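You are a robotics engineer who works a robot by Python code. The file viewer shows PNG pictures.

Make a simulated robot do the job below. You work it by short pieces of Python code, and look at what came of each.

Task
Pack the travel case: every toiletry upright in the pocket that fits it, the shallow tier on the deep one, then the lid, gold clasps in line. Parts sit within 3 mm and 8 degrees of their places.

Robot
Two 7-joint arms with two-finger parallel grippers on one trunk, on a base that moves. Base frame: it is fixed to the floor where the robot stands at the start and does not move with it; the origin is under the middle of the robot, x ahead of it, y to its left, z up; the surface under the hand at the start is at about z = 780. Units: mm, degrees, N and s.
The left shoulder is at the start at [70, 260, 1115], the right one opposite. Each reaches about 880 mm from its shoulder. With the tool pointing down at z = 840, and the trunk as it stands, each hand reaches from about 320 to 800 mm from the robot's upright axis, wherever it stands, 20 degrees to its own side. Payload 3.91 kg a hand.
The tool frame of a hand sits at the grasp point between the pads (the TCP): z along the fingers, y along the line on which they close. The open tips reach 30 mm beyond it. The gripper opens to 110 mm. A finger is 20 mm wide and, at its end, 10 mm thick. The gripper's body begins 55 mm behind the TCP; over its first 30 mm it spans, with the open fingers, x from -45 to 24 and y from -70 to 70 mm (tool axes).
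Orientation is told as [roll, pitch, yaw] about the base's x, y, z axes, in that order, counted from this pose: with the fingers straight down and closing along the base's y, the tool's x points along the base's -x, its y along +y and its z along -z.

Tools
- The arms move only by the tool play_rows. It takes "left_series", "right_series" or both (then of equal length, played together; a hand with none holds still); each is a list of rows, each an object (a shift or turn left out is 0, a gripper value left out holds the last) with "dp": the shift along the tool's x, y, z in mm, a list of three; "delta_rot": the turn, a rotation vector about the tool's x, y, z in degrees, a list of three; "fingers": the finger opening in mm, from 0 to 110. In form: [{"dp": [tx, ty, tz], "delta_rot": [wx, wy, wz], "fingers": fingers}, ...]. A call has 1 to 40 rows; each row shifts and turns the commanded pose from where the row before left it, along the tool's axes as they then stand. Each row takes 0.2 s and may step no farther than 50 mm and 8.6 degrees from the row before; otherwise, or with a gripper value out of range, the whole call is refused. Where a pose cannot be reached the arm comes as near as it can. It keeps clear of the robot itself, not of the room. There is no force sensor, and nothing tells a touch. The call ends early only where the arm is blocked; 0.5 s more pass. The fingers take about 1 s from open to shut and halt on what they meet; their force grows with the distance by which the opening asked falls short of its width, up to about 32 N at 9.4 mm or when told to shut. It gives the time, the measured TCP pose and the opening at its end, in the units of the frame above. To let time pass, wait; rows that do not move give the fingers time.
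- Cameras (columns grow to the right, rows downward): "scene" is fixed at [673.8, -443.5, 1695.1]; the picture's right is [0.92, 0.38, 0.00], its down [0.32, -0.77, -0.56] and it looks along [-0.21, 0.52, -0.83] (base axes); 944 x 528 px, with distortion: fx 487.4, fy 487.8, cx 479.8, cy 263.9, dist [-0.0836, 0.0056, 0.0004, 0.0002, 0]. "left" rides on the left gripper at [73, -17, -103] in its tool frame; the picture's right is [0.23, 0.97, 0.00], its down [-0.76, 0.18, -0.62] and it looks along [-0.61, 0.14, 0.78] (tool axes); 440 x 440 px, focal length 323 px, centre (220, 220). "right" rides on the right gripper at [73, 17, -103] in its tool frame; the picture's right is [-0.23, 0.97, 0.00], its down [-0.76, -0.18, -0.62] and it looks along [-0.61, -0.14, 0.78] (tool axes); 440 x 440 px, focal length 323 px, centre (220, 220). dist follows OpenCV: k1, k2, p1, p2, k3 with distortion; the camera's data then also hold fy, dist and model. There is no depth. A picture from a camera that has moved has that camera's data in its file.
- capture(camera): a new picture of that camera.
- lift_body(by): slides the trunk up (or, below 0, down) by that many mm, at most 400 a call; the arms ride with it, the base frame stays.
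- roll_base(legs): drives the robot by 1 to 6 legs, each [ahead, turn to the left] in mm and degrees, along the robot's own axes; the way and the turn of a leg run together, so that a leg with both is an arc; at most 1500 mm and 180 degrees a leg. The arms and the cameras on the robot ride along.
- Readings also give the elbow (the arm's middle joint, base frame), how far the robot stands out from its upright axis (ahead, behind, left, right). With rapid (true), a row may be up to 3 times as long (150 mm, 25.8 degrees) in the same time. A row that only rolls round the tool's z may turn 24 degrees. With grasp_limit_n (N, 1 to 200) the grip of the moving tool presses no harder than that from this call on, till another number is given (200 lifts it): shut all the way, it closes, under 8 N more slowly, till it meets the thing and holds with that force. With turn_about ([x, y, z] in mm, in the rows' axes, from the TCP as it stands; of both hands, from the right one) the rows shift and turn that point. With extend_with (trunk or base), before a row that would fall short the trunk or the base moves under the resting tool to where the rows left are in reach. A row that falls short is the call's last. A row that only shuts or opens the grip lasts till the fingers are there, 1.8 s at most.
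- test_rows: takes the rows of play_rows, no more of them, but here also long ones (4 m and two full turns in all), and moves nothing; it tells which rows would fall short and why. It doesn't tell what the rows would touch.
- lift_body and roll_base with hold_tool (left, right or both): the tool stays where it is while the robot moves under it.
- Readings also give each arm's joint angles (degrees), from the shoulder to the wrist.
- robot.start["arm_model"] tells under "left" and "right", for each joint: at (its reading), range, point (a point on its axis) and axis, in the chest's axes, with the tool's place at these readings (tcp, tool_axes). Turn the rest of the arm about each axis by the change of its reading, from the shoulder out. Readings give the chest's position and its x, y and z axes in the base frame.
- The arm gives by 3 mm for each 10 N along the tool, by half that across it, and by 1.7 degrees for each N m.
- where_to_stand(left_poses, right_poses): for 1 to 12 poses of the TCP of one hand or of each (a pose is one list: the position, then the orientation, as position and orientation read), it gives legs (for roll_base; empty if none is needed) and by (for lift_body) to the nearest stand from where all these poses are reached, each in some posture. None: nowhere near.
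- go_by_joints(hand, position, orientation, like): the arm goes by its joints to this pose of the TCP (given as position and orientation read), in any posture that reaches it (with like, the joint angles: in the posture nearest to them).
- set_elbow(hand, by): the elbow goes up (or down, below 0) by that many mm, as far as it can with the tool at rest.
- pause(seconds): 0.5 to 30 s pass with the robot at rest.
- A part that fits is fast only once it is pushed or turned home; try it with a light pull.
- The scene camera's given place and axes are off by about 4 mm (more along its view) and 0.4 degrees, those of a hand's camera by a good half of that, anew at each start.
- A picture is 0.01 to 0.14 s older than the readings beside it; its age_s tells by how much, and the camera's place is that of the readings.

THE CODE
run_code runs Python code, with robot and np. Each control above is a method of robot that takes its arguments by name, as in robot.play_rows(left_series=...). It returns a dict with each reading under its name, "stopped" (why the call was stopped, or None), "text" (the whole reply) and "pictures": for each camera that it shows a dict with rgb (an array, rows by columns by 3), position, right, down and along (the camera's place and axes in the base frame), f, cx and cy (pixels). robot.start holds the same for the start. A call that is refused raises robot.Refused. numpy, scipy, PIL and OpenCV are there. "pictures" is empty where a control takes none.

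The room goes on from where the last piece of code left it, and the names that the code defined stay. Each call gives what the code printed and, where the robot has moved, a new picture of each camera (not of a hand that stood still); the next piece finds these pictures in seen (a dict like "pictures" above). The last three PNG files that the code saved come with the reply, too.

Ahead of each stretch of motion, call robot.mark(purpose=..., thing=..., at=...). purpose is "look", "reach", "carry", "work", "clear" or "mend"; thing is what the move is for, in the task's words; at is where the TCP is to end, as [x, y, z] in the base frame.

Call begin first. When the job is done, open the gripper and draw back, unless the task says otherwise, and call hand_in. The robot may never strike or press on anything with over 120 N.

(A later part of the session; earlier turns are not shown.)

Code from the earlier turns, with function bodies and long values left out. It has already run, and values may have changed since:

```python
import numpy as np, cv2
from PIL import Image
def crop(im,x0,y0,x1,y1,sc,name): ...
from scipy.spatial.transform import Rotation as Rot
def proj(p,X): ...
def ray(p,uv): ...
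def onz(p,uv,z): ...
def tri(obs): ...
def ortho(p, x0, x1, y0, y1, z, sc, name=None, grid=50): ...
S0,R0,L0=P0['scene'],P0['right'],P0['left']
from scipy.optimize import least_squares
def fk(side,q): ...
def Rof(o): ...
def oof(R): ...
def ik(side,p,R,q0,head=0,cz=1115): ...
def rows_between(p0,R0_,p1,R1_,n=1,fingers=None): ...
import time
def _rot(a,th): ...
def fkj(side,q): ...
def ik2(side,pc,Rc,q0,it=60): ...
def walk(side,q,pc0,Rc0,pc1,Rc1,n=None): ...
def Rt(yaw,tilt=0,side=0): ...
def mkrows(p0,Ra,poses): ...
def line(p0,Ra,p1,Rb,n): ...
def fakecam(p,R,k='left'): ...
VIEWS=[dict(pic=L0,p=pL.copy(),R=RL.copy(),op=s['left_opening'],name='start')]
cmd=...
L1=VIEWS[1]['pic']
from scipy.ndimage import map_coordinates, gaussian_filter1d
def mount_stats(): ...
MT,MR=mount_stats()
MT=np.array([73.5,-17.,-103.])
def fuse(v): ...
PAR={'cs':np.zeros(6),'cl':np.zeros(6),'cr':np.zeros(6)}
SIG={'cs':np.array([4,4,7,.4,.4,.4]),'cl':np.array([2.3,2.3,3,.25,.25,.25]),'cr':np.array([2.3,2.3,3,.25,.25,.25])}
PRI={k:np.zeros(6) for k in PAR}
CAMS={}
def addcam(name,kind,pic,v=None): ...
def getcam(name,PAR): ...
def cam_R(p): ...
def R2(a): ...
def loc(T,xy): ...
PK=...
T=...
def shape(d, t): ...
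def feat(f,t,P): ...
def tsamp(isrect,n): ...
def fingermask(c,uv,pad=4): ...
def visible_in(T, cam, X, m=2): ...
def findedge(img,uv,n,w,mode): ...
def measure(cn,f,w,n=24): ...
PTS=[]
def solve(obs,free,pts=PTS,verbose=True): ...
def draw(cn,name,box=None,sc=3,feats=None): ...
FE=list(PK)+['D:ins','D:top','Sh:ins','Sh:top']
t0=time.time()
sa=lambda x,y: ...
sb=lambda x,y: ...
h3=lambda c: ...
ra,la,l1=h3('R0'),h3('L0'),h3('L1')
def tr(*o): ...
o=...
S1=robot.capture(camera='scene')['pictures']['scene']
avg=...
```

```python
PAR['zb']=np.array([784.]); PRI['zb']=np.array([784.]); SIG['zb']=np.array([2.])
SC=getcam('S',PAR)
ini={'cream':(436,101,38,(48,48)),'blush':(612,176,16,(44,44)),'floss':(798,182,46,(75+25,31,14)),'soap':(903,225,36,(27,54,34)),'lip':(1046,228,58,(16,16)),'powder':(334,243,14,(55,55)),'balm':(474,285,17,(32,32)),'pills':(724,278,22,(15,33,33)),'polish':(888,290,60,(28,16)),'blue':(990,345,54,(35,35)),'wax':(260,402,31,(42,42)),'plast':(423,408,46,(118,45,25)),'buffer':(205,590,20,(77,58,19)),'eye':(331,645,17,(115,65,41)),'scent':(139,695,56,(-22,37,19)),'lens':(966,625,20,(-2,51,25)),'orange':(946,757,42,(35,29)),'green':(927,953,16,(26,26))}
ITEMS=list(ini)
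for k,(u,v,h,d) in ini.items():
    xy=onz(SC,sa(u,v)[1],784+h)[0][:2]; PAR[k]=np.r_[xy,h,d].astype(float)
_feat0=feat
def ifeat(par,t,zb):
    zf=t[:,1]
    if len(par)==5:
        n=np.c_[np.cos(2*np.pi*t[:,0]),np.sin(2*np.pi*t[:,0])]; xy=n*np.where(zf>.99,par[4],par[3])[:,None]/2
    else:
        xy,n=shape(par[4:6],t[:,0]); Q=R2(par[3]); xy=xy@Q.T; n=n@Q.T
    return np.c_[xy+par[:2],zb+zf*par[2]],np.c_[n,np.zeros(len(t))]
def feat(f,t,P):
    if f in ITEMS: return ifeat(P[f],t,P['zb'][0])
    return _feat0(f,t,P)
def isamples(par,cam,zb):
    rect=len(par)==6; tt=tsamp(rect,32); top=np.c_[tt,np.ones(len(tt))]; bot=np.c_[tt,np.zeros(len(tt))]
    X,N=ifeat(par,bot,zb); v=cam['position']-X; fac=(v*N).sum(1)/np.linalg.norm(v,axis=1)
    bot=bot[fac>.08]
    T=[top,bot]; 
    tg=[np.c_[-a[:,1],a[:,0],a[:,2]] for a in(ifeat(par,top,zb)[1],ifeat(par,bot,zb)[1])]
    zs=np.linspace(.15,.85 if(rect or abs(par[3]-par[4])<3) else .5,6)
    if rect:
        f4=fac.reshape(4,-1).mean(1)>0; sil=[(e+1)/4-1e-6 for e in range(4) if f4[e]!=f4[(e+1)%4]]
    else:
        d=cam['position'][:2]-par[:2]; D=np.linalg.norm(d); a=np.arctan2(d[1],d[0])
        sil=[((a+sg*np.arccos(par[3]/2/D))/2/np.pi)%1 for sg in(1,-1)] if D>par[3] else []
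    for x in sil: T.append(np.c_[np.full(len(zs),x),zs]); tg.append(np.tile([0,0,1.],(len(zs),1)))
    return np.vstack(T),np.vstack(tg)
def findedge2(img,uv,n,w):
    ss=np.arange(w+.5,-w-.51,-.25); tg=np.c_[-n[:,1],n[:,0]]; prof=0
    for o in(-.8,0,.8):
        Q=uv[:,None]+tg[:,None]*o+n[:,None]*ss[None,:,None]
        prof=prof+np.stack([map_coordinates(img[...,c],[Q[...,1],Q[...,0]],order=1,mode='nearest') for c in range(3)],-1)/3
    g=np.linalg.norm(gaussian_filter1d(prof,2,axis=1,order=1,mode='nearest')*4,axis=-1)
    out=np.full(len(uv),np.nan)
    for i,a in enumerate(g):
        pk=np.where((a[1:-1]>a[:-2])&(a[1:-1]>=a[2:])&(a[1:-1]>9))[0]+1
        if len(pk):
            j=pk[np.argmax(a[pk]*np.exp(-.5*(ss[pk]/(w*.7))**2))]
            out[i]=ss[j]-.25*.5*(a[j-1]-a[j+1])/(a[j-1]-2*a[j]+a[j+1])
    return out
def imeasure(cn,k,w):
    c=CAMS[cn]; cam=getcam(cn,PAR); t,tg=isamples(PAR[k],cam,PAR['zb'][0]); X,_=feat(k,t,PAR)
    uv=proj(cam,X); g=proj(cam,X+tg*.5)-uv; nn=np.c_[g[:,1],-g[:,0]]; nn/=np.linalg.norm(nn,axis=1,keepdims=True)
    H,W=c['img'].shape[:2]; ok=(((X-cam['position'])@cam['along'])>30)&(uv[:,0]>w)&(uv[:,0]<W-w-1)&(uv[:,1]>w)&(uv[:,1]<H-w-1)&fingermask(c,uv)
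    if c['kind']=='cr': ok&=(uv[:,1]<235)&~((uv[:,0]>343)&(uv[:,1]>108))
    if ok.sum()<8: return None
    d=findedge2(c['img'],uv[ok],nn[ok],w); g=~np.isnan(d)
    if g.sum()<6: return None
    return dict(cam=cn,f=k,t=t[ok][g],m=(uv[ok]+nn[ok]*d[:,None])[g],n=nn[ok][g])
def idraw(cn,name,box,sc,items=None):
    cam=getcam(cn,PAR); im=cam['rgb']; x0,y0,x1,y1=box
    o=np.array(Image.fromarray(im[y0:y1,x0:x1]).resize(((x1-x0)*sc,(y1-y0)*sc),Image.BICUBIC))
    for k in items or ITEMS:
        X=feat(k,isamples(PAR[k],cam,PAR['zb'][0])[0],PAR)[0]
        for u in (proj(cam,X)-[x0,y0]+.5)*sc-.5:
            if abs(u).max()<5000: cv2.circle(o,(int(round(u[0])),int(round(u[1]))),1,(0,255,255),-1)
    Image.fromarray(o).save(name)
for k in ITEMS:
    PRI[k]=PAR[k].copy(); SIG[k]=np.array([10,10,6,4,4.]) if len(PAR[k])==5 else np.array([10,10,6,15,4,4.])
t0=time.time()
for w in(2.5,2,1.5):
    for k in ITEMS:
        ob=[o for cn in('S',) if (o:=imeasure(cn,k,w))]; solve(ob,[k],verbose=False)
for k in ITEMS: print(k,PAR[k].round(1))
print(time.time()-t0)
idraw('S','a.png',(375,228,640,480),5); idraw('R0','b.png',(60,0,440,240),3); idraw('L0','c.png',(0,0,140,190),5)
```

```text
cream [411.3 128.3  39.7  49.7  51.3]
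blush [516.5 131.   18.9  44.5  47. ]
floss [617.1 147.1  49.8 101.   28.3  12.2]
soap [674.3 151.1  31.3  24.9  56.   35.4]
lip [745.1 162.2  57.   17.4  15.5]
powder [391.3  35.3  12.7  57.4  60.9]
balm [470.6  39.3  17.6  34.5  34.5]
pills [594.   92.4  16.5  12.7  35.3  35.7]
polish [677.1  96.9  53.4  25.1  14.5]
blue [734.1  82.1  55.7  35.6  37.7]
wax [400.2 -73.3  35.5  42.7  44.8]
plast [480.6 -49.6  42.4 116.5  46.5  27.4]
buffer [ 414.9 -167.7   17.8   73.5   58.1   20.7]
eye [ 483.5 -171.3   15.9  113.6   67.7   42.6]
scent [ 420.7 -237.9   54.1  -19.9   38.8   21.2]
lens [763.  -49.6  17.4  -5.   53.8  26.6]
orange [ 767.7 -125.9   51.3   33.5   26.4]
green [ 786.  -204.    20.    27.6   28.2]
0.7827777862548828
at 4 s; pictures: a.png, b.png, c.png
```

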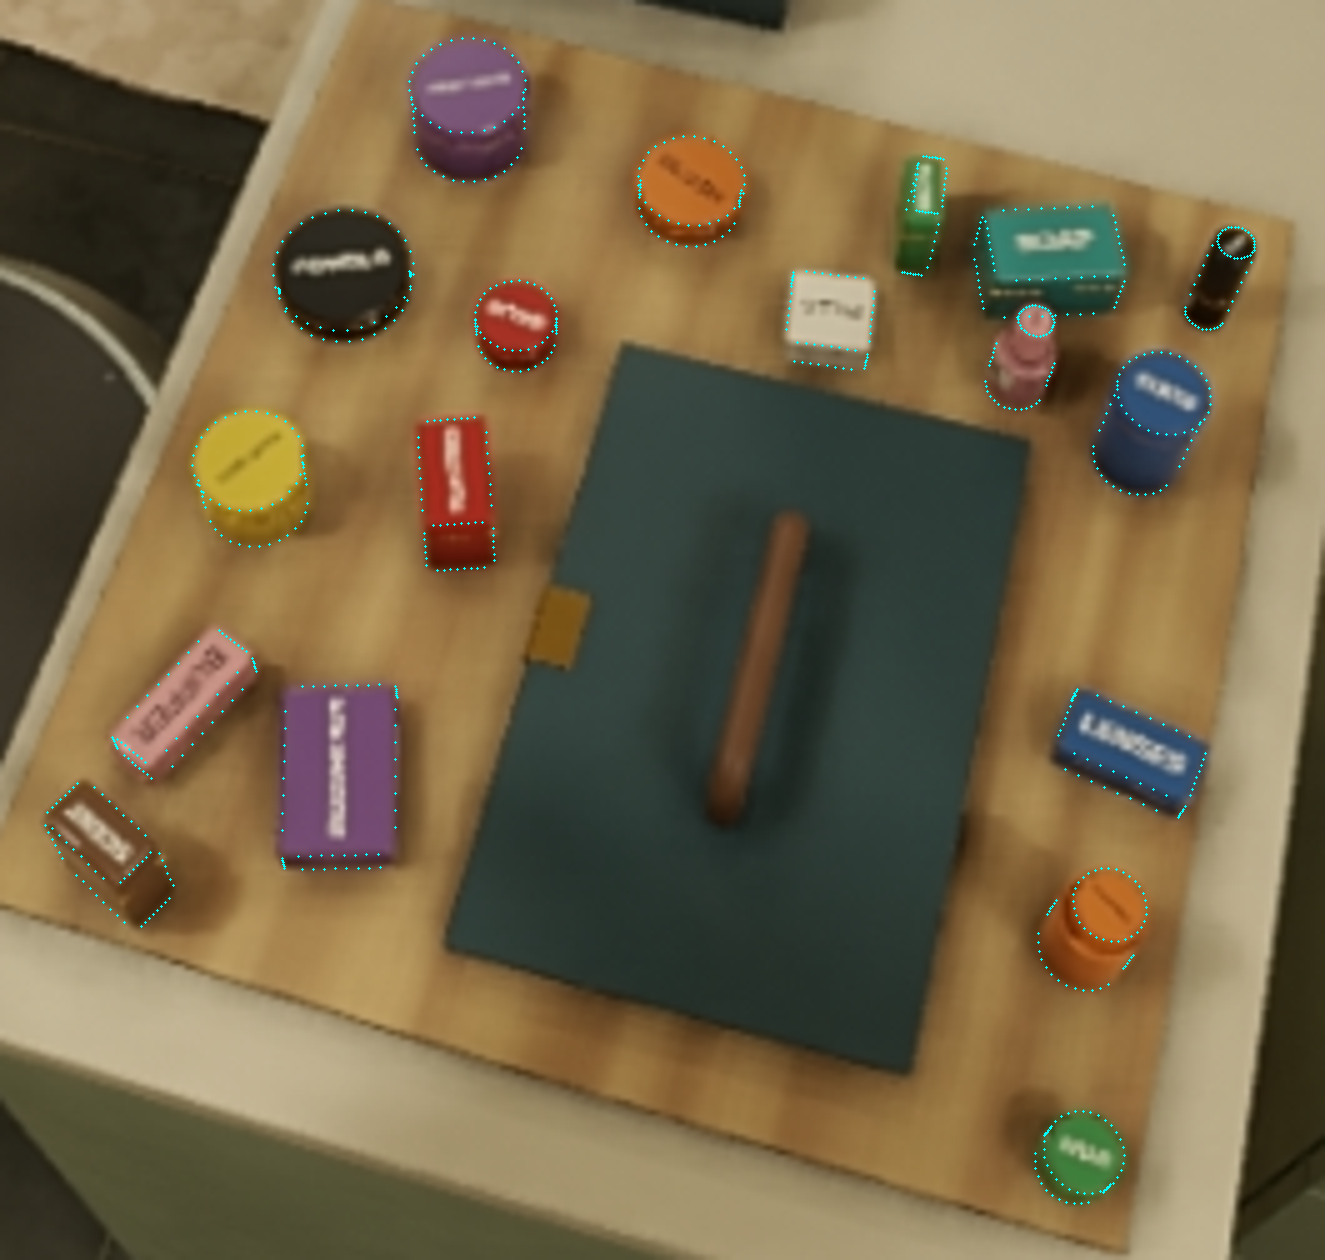

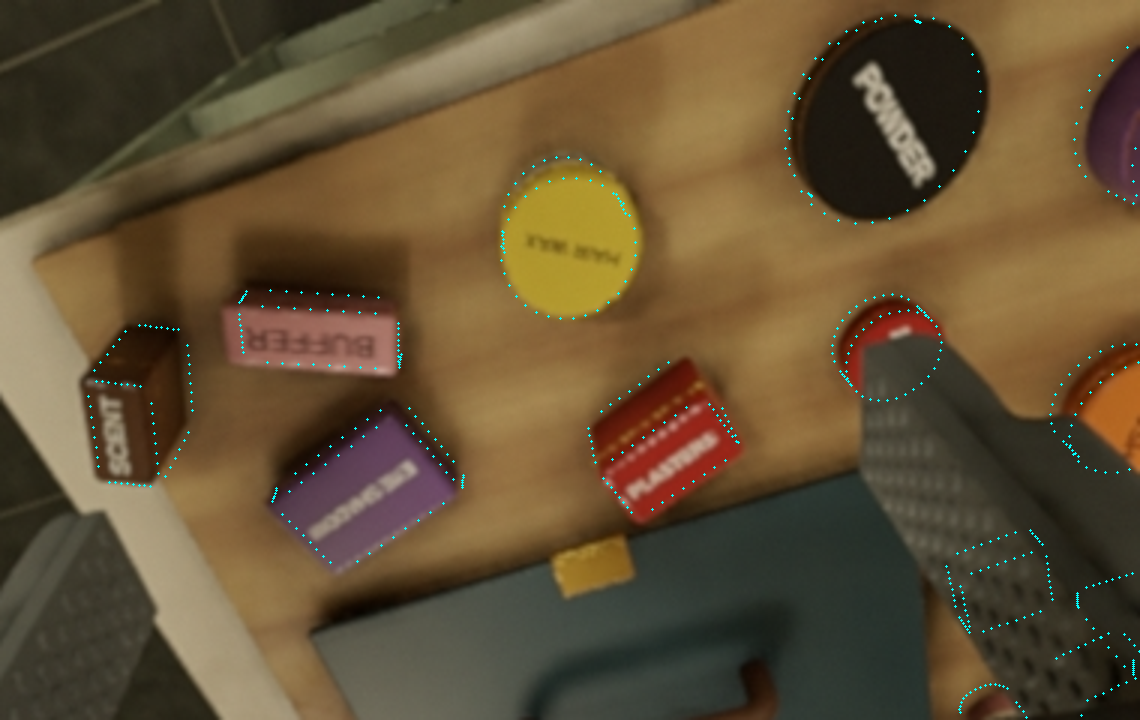

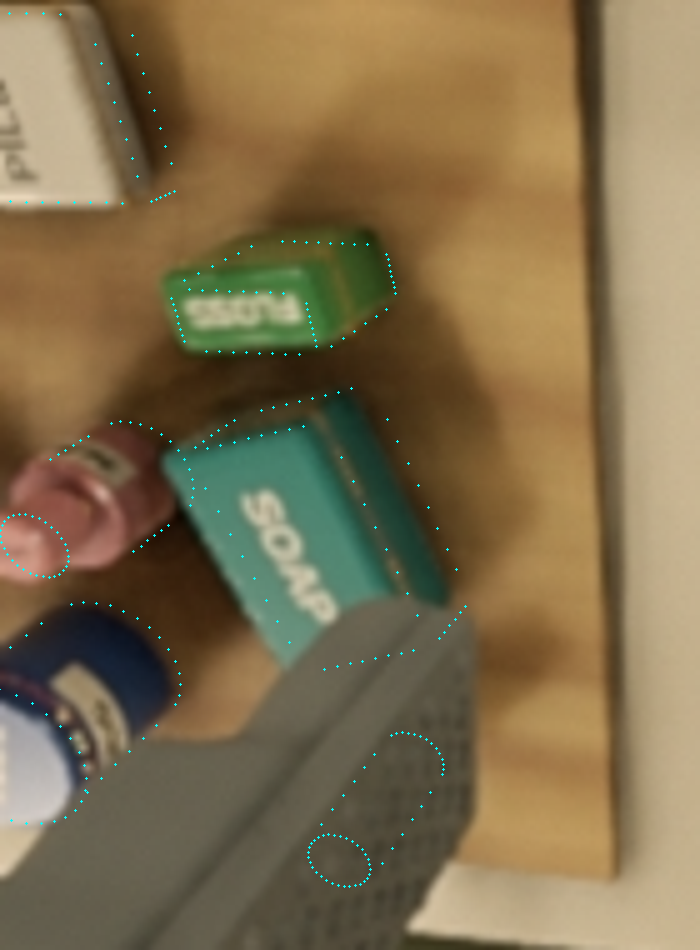

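```python
def toolcam(cn):
    c=CAMS[cn]; d=PAR['cl']; Rc0=MR; Rc=Rot.from_rotvec(np.radians(d[3:])).as_matrix()@Rc0
    return dict(position=MT+Rc0.T@d[:3],Rc=Rc,right=Rc[0],down=Rc[1],along=Rc[2],f=323.,cx=219.5,cy=219.5,rgb=c['pic']['rgb'])
def xplane(cam,x,name,y0=-100,y1=100,z0=-60,z1=45,sc=6):
    ys=y0+(np.arange((y1-y0)*sc)+.5)/sc; zs=z0+(np.arange((z1-z0)*sc)+.5)/sc
    Y,Z=np.meshgrid(ys,zs); uv=proj(cam,np.c_[np.full(Y.size,x),Y.ravel(),Z.ravel()]).reshape(Y.shape+(2,)).astype(np.float32)
    o=cv2.remap(cam['rgb'],uv[...,0],uv[...,1],cv2.INTER_CUBIC); o=np.clip((o/255.)**.7*255,0,255).astype(np.uint8)
    for y in range(y0,y1,10):
        for z in range(z0,z1,10): cv2.drawMarker(o,((y-y0)*sc,(z-z0)*sc),(255,255,0),0,4,1)
        cv2.putText(o,str(y),((y-y0)*sc-10,12),0,.4,(255,255,0),1)
    for z in range(z0,z1,10): cv2.putText(o,str(z),(-y0*sc,(z-z0)*sc+4),0,.4,(255,255,0),1)
    Image.fromarray(o).save(name)
xplane(toolcam('L1'),10,'a.png'); xplane(toolcam('L0'),10,'b.png')
crop(avg,470,50,570,135,10,'c.png')
```

```text
at 4 s; pictures: a.png, b.png, c.png
```

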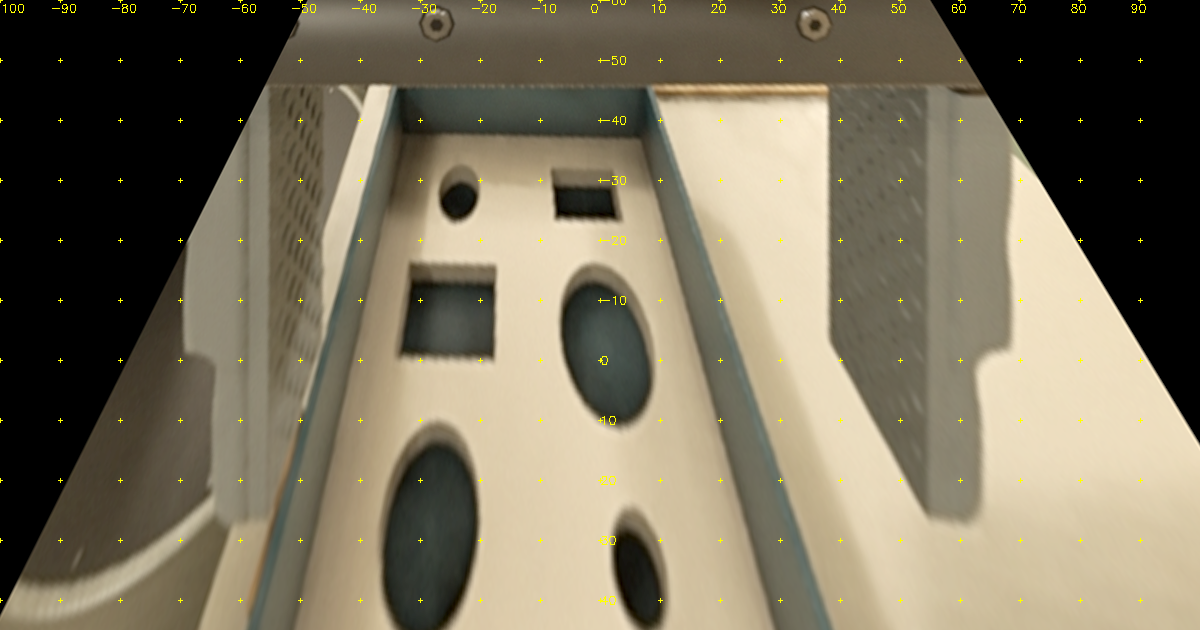

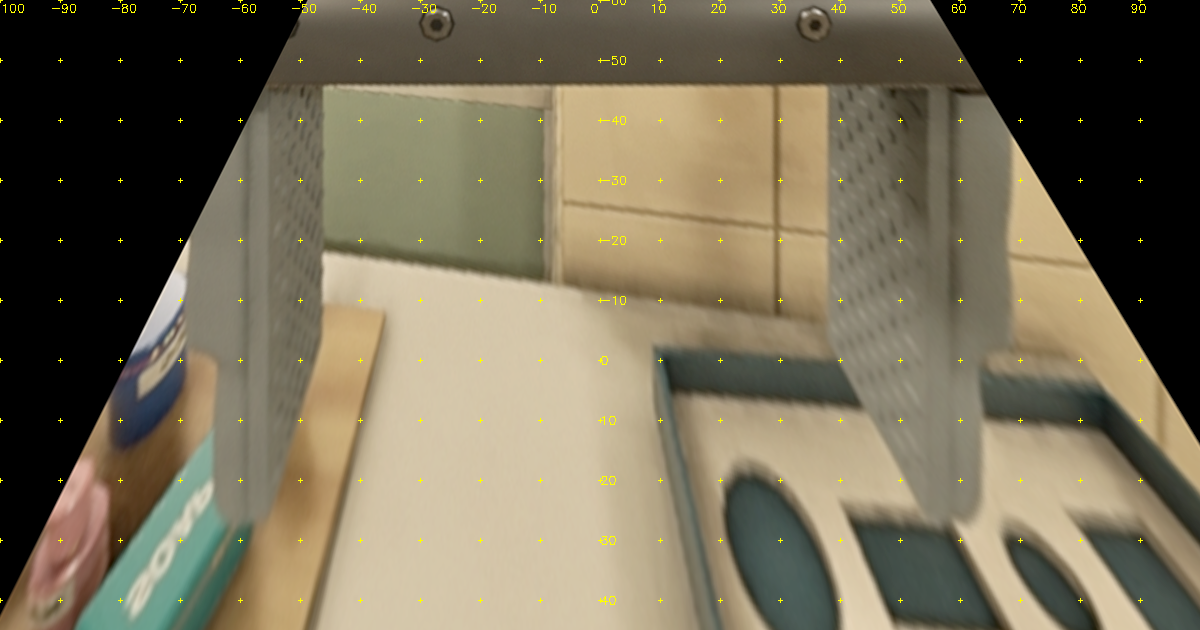

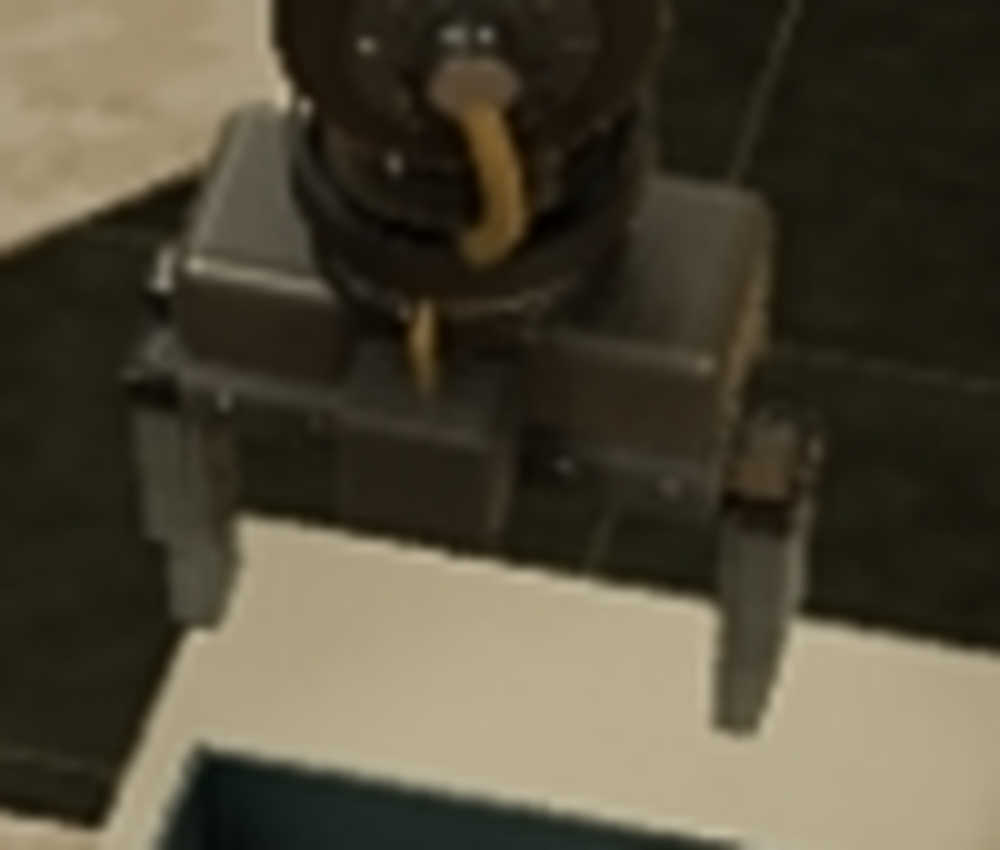

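```python
import re
MATCH={'cream':'d1','wax':'d8','blue':'d5','orange':'d2','polish':'d9','lip':'d6','floss':'d3','soap':'d4','plast':'d7','scent':'d10','powder':'s1','pills':'s2','buffer':'s3','green':'s4','balm':'s5','lens':'s6','eye':'s7','blush':'s8'}
def pocket(k):
    T=PAR[PK[k][0]]; return np.r_[R2(T[2])@PAR[k][:2]+T[:2],T[3]]
HEAD=[0.];TRUNK=[0.]
def emul(poses,h,dz):
    H=Rot.from_euler('z',HEAD[0]-h,degrees=True).as_matrix()
    ps=[(H@np.array(p,float)-[0,0,dz-TRUNK[0]],H@R,None) for p,R in poses]
    t=robot.test_rows(left_series=mkrows(cmd[0],cmd[1],ps))['text']
    if 'every row' in t: return 'ok'
    m=re.search(r'\(row (\d+): (.*?); short by ([\d.]+) mm and ([\d.]+)',t)
    return f"r{m[1]}:{m[2].replace(' at its end (1 is at the shoulder)','').replace('joint ','j')[:22]}/{float(m[3]):.0f}" if m else t
def cyc(k,yi,yp,ti=0):
    a=PAR[k]; b=pocket(MATCH[k]); zg=784+a[2]+15; zh=zg+85
    return [([*a[:2],zh],Rt(yi,ti)),([*a[:2],zg],Rt(yi,ti)),([*a[:2],zh],Rt(yi,ti)),([*b[:2],zh],Rt(yp,ti)),([*b[:2],zg],Rt(yp,ti))]
Y={'cream':(-129,-129),'wax':(-129,-129),'blue':(-100,-100),'orange':(-100,-100),'polish':(-100,-100),'lip':(-100,-100),'floss':(-79,-174),'soap':(-155,-174),'plast':(-64,-174),'scent':(-200,-174),
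'powder':(-130,-130),'pills':(-77,-87),'buffer':(-106,-177),'green':(-90,-87),'balm':(-90,-87),'lens':(-185,-87),'eye':(-66,-87),'blush':(-90,-87)}
t0=time.time()
for h,dz in((0,0),(-20,0),(-20,100),(-35,0),(-35,100),(-50,0)):
    print(h,dz,' '.join(f"{k}={emul(cyc(k,*Y[k]),h,dz)}" for k in Y))
print(time.time()-t0)
```

```text
0 0 cream=ok wax=ok blue=r1:j3/62 orange=r1:j3/202 polish=ok lip=r1:j3/56 floss=ok soap=ok plast=ok scent=r1:the arm would meet the/120 powder=ok pills=r4:j3/119 buffer=r1:the arm would meet the/46 green=r1:j2, 3/269 balm=ok lens=r1:j3/138 eye=r1:j2, 5/32 blush=r4:j3/8
-20 0 cream=r1:j3, 4/23 wax=ok blue=r4:j3, 4, 5/63 orange=r1:j3/85 polish=r4:j3, 4/55 lip=r4:j3, 5/50 floss=r4:j3, 5/105 soap=r4:j3, 5/78 plast=r4:j3, 4/158 scent=ok powder=r4:j3, 5/272 pills=r4:j3, 5/46 buffer=r4:j3, 5/161 green=r1:j3/155 balm=r4:j3, 5/82 lens=r1:j3/27 eye=ok blush=ok
-20 100 cream=r4:j3, 4/295 wax=ok blue=r4:j4, 5/37 orange=r1:j3/81 polish=r4:j4/40 lip=ok floss=r4:j3, 5/64 soap=r4:j5/22 plast=r4:j3, 4/121 scent=ok powder=ok pills=r4:j3/22 buffer=ok green=r1:j3/155 balm=ok lens=r1:j3/28 eye=ok blush=ok
-35 0 cream=r1:j3, 4/94 wax=r4:j3, 4/346 blue=r4:j3, 5/250 orange=r4:j3, 5/297 polish=r4:j3, 4, 5/134 lip=r4:j3, 5/236 floss=r4:j3, 5/274 soap=r4:j3, 5/246 plast=r4:j3, 4/270 scent=r4:j3, 4/241 powder=r1:j3, 4/89 pills=r4:j3, 5/403 buffer=r4:j3, 4, 5/374 green=r1:j3/65 balm=r4:j3, 5/329 lens=r4:j3, 5/199 eye=r4:j3, 5/251 blush=r4:j3, 5/273
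-35 100 cream=r1:j3, 4/131 wax=r4:j3, 4/307 blue=r4:j3, 5/190 orange=r4:j3, 5/241 polish=r4:j4, 5/105 lip=r4:j3, 5/169 floss=r4:j3, 5/219 soap=ok plast=r4:j3, 4/243 scent=r4:j3, 4/207 powder=r1:j3, 4/113 pills=ok buffer=ok green=r1:j3/65 balm=ok lens=ok eye=ok blush=ok
-50 0 cream=r1:j3, 4/178 wax=r1:j3, 4/60 blue=r1:j3, 5/82 orange=r4:j3, 5/468 polish=r1:j3, 5/90 lip=r1:j3, 5/190 floss=r1:j3, 5/127 soap=r1:j3, 5/148 plast=r4:j3, 4/361 scent=r4:j4/365 powder=r1:j3, 4/143 pills=r1:j3, 5/57 buffer=r4:j3, 4/681 green=r4:j3, 5/479 balm=r1:j3, 4/76 lens=r4:j3, 5/418 eye=r4:j3, 4/414 blush=r1:j3, 4, 5/95
45.475128412246704
at 4 s; pictures: scene
```

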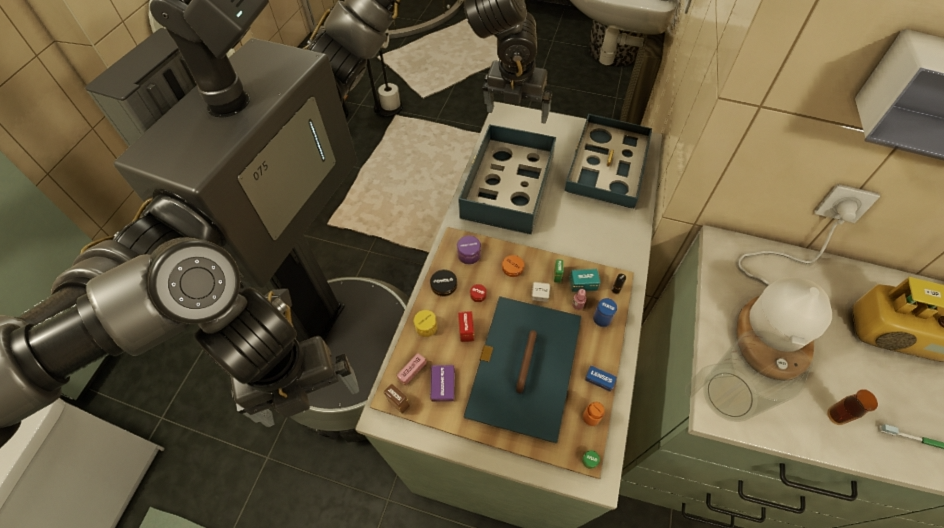

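```python
def cyc2(k,yi,yp,h,ti=0):
    a=PAR[k]; b=pocket(MATCH[k]); zg=784+a[2]+15; zh=zg+(80 if MATCH[k][0]=='d' else 55)
    S=269*np.array([np.cos(np.radians(75+h)),np.sin(np.radians(75+h))])
    m=(a[:2]+b[:2])/2; d=m-S; m=S+d/np.linalg.norm(d)*max(np.linalg.norm(d),(np.linalg.norm(a[:2]-S)+np.linalg.norm(b[:2]-S))/2*.85)
    pre=np.r_[S+450*np.array([np.cos(np.radians(h+10)),np.sin(np.radians(h+10))]),930]
    return [(pre,Rt((yi-100)/2)),([*a[:2],zg+30],Rt(yi,ti)),([*a[:2],zg],Rt(yi,ti)),([*a[:2],zg+30],Rt(yi,ti)),([*m,zh],Rt((yi+yp)/2,ti)),([*b[:2],zh],Rt(yp,ti)),([*b[:2],zg],Rt(yp,ti))]
for h,dz,ks in((-12,100,['blue','lip','scent','buffer','eye','blush','pills']),(-16,130,['blue','lip','scent','buffer','eye','blush','pills']),(-20,160,['blue','lip','scent','buffer','eye','blush','pills','lens']),(-40,100,['pills','lens','green','orange','blush']),(-45,130,['pills','lens','green','orange','blush']),(-50,130,['pills','lens','green','orange'])):
    print(h,dz,' '.join(f"{k}={emul(cyc2(k,*Y[k],h),h,dz)}" for k in ks))
for h,dz in((-35,130),(-40,130)):
    print(h,dz,[emul(cyc2('green',-210,yp,h,ti),h,dz) for ti in(-10,-15) for yp in(-87,-130)])
print([emul(cyc2(k,-190,-174,0,ti),0,0) for ti in(-10,-15) for k in('lip','blue')])
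```

```text
-12 100 blue=ok lip=ok scent=r3:j2, 5/10 buffer=ok eye=ok blush=ok pills=r6:j3/47
-16 130 blue=ok lip=ok scent=ok buffer=ok eye=ok blush=ok pills=r6:j3/32
-20 160 blue=ok lip=ok scent=ok buffer=ok eye=ok blush=ok pills=r6:j3, 4/18 lens=r2:j3/46
-40 100 pills=ok lens=ok green=r2:j3/34 orange=r6:j3, 5/294 blush=ok
-45 130 pills=r6:j3/19 lens=ok green=r2:j3/17 orange=ok blush=ok
-50 130 pills=r6:j3/45 lens=ok green=r7:j3/53 orange=ok
-35 130 ['r2:j3/23', 'r2:j3/23', 'r3:j3/27', 'r3:j3/27']
-40 130 ['r3:j3/10', 'r3:j3/10', 'ok', 'ok']
['ok', 'ok', 'ok', 'r6:j3, 4/16']
at 4 s; pictures: scene
```

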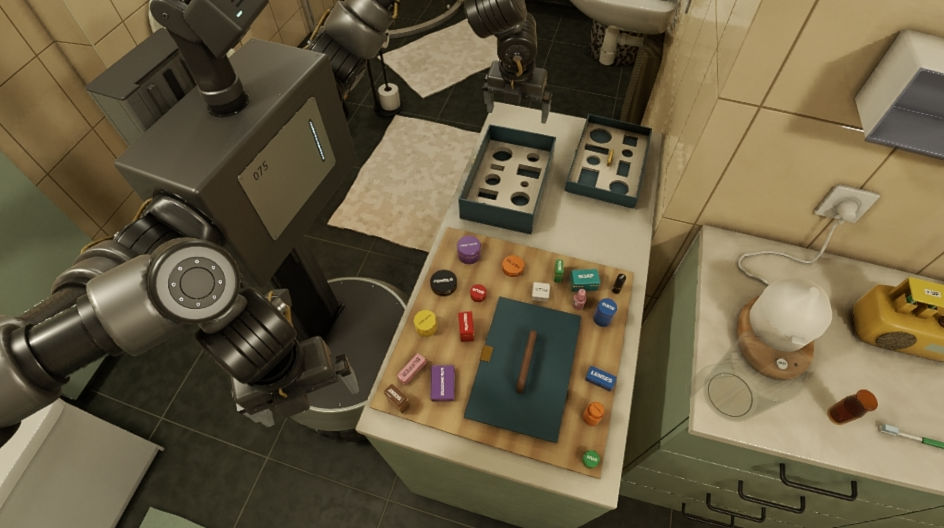

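```python
def yt(R):
    # yaw, tilt of a tool rotation (closing axis level)
    y=np.degrees(np.arctan2(R[1,1],R[0,1]))-90
    y=(y+300)%360-300
    M=Rt(y).T@R; return y,-np.degrees(np.arctan2(M[0,2],M[2,2]))
def plan(wps,start=None,vmax=46,v0=.3,v1=.25,rmax=8.0):
    # wps: (pos,yaw,tilt,blend[,fingers]); fingers apply from the start of the leg that leads to it
    p0,R0_=start or cmd; y0,t0_=yt(R0_)
    W=[np.r_[p0,y0,t0_]]+[np.r_[w[0],w[1],w[2]].astype(float) for w in wps]; pts=[W[0]]; leg=[0]
    for i in range(1,len(W)):
        a=W[i]
        if i<len(W)-1 and wps[i-1][3]>0:
            la_=np.linalg.norm((a-W[i-1])[:3]); lb=np.linalg.norm((W[i+1]-a)[:3]); b=wps[i-1][3]
            A=a+(W[i-1]-a)*min(b/la_,.5 if i>1 else .9); B=a+(W[i+1]-a)*min(b/lb,.5 if i<len(W)-2 else .9)
            l=pts[-1]
            for t in np.linspace(0,1,40)[1:]: pts.append(l+(A-l)*t); leg.append(i-1)
            for t in np.linspace(0,1,30)[1:]: pts.append((1-t)**2*A+2*t*(1-t)*a+t*t*B); leg.append(i-1 if t<.5 else i)
        else:
            l=pts[-1]
            for t in np.linspace(0,1,40)[1:]: pts.append(l+(a-l)*t); leg.append(i-1)
    pts=np.array(pts); d=np.diff(pts,axis=0)
    ds=np.maximum(np.linalg.norm(d[:,:3],axis=1)/vmax,np.linalg.norm(d[:,3:],axis=1)/rmax)+1e-9; S=np.r_[0,np.cumsum(ds)]
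    n=1
    while True:
        i=np.arange(n); v=np.minimum(1,np.minimum(v0+.35*i,v1+.3*i[::-1]))
        if v.sum()>=S[-1]: break
        n+=1
    ss=np.cumsum(v)/v.sum()*S[-1]; out=[]
    E=Rot.from_matrix(Rt(y0,t0_).T@R0_).as_rotvec()
    for j,x in enumerate(ss):
        q=np.array([np.interp(x,S,pts[:,c]) for c in range(5)]); L=leg[min(np.searchsorted(S,x),len(S)-1)]
        f=wps[L][4] if len(wps[L])>4 else None
        out.append((q[:3],Rt(q[3],q[4])@Rot.from_rotvec(E*(1-x/S[-1])).as_matrix(),f))
    return out
LAST={}
def run(poses,test=True,**kw):
    rows=mkrows(cmd[0],cmd[1],poses)
    if test:
        t=robot.test_rows(left_series=rows)['text']
        if 'every row' not in t: raise RuntimeError(t)
    r=robot.play_rows(left_series=rows,**kw); LAST.clear(); LAST.update(r)
    cmd[0]=np.array(poses[-1][0],float); cmd[1]=poses[-1][1]
    p=np.array(r['left_position']);R=Rof(r['left_orientation'])
    print(len(rows),'rows; stopped',r['stopped'],'pos',p,'err',(p-cmd[0]).round(1),np.degrees(Rot.from_matrix(R@cmd[1].T).as_rotvec()).round(2),'open',r['left_opening'],'q',np.round(r['left_joint angles']).astype(int).tolist())
    if r['stopped']: raise RuntimeError(r['text'])
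    return r
def snap(name,n=3):
    cs=[robot.capture(camera='left') for i in range(n)]; pic=dict(cs[-1]['pictures']['left'])
    pic['rgb']=np.mean([c['pictures']['left']['rgb'] for c in cs],0).round().astype(np.uint8)
    r=cs[-1] if 'left_position' in cs[-1] else LAST
    v=dict(pic=pic,p=np.array(r['left_position']),R=Rof(r['left_orientation']),op=r['left_opening'],name=name,cmd=[cmd[0].copy(),cmd[1].copy()],q=r['left_joint angles'])
    VIEWS.append(v); addcam(name,'cl',pic,v); return v
a=PAR['cream']
ps=plan([([415,170,925],-120,0,90,70),([a[0],a[1],878],-129,0,0,70)])
robot.mark(purpose='reach',thing='night cream jar',at=[a[0],a[1],836])
run(ps); v=snap('cream_pre'); print(robot.capture(camera='left').keys())
idraw('cream_pre','a.png',(0,0,440,320),3)
```

```text
9 rows; stopped None pos [409.8 127.7 877.5] err [-1.5 -0.6 -0.5] [ 0.06  0.08 -0.  ] open 69.8 q [117, 15, -121, 126, -57, 8, 68]
dict_keys(['stopped', 'text', 'taken', 'pictures'])
at 6 s; pictures: scene, left, a.png
```

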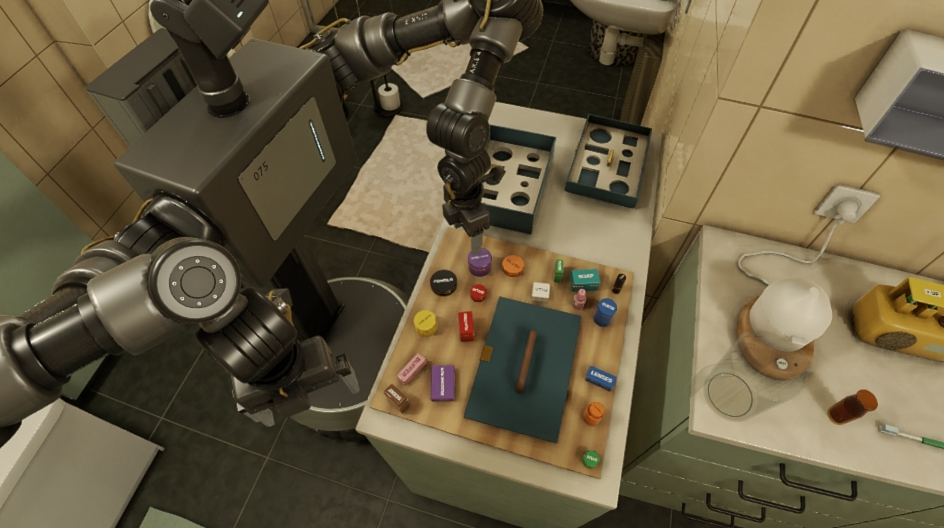

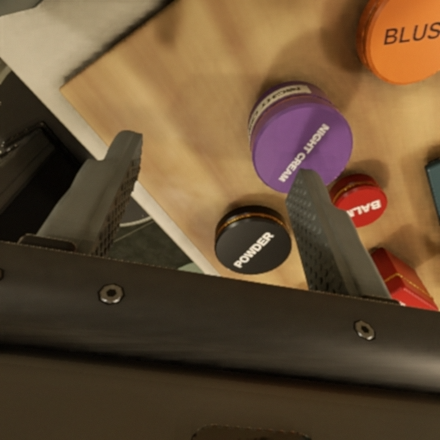

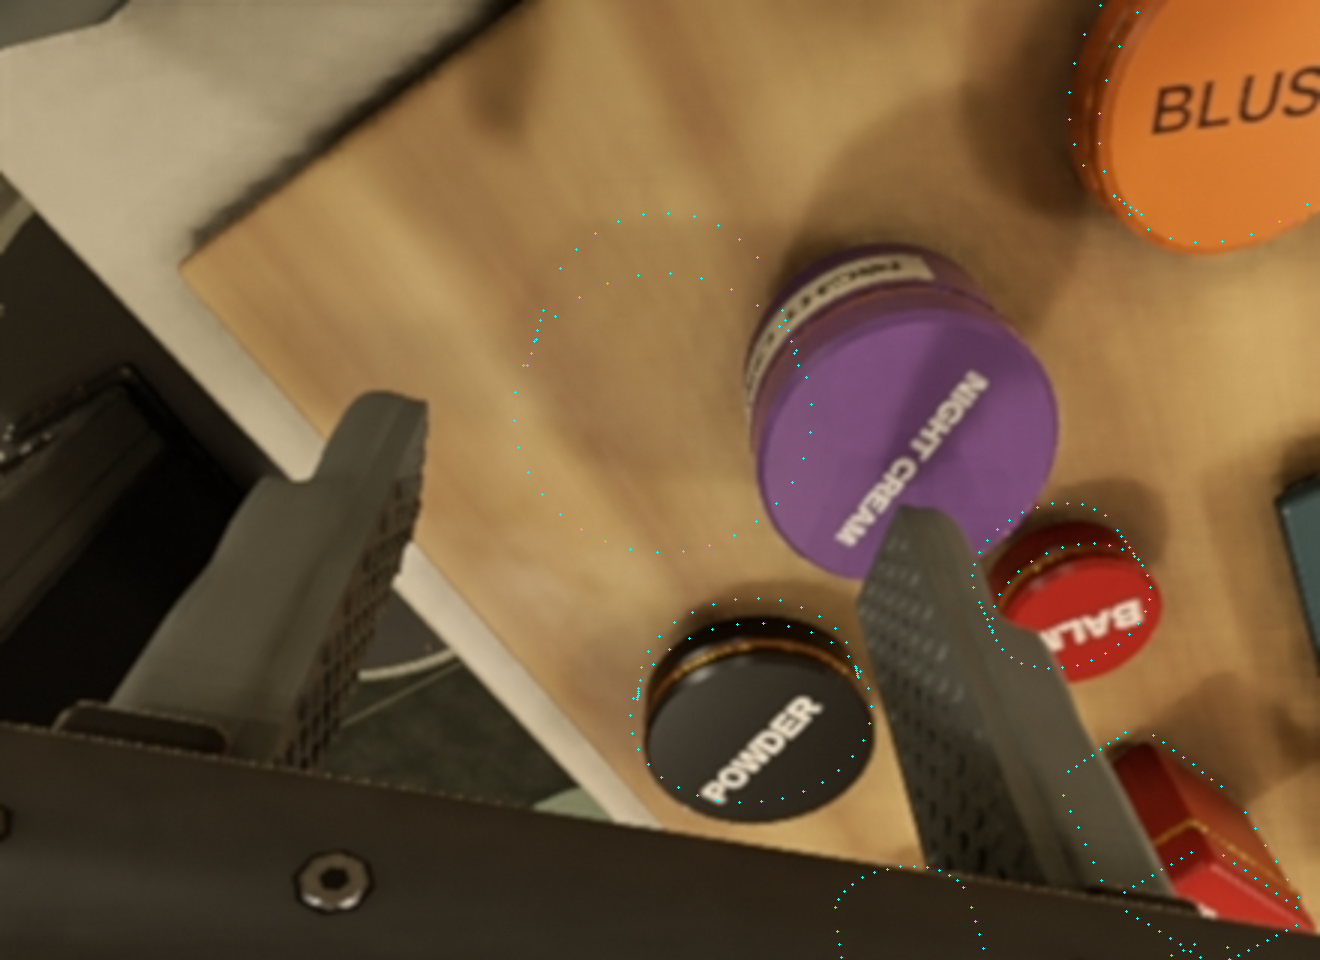

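```python
for p,R,f in ps: print(p.round(1),np.round(yt(R),1),f)
print(LAST['text'])
S2=seen['scene']['rgb']
d=np.abs(S2.astype(int)-avg).max(2)
A=np.hstack([avg[100:490,370:660],S2[100:490,370:660],np.repeat(np.clip(d[100:490,370:660]*4,0,255)[...,None],3,2).astype(np.uint8)])
Image.fromarray(A).resize((A.shape[1]*2,A.shape[0]*2),Image.LANCZOS).save('a.png')
A=np.hstack([avg[215:310,430:540],S2[215:310,430:540]]); Image.fromarray(A).resize((A.shape[1]*6,A.shape[0]*6),Image.LANCZOS).save('b.png')
```

```text
[ 424.4  366.  1016.4] [-87.  -13.2] 70
[ 423.2  340.1 1004.3] [-91.4 -11.4] 70
[421.3 300.2 985.7] [-98.1  -8.8] 70
[419.3 260.3 967.1] [-104.8   -6.1] 70
[417.4 220.8 947.7] [-111.5   -3.5] 70
[415.3 183.  925.3] [-118.2   -1.5] 70
[413.3 153.1 902.9] [-123.9   -0.3] 70
[411.9 135.6 886.2] [-127.4   -0. ] 70
[411.3 128.3 878. ] [-129.   -0.] 70
clock: 5.9
left_position: [409.8, 127.7, 877.5]
left_orientation: [-0.1, 0.0, -129.0]
left_opening: 69.8
left_joint angles: [116.6, 14.6, -120.7, 126.2, -56.6, 8.0, 67.9]
left_elbow: [411.0, 330.9, 1268.8]
right_position: [378.8, -338.8, 1069.0]
right_orientation: [0.2, 0.0, -44.9]
right_opening: 109.7
right_joint angles: [149.8, 49.2, -122.9, 130.2, -78.6, 37.4, -151.4]
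right_elbow: [219.9, -527.3, 1336.5]
left joints allow a turn about the tool's z of: [240.0, -100.0]
trunk travel left (down, up): [-625.0, 315.0]
robot x, y, heading: [-1.1, 1.4, -0.3]
stands out: [480.0, 284.0, 408.0, 608.0]
chest position: [-0.5, 0.1, 1114.8]
chest axes: [[1.0, 0.0, -0.0001], [0.0, 1.0, 0.0], [0.0001, 0.0, 1.0]]
at 6 s; pictures: a.png, b.png
```

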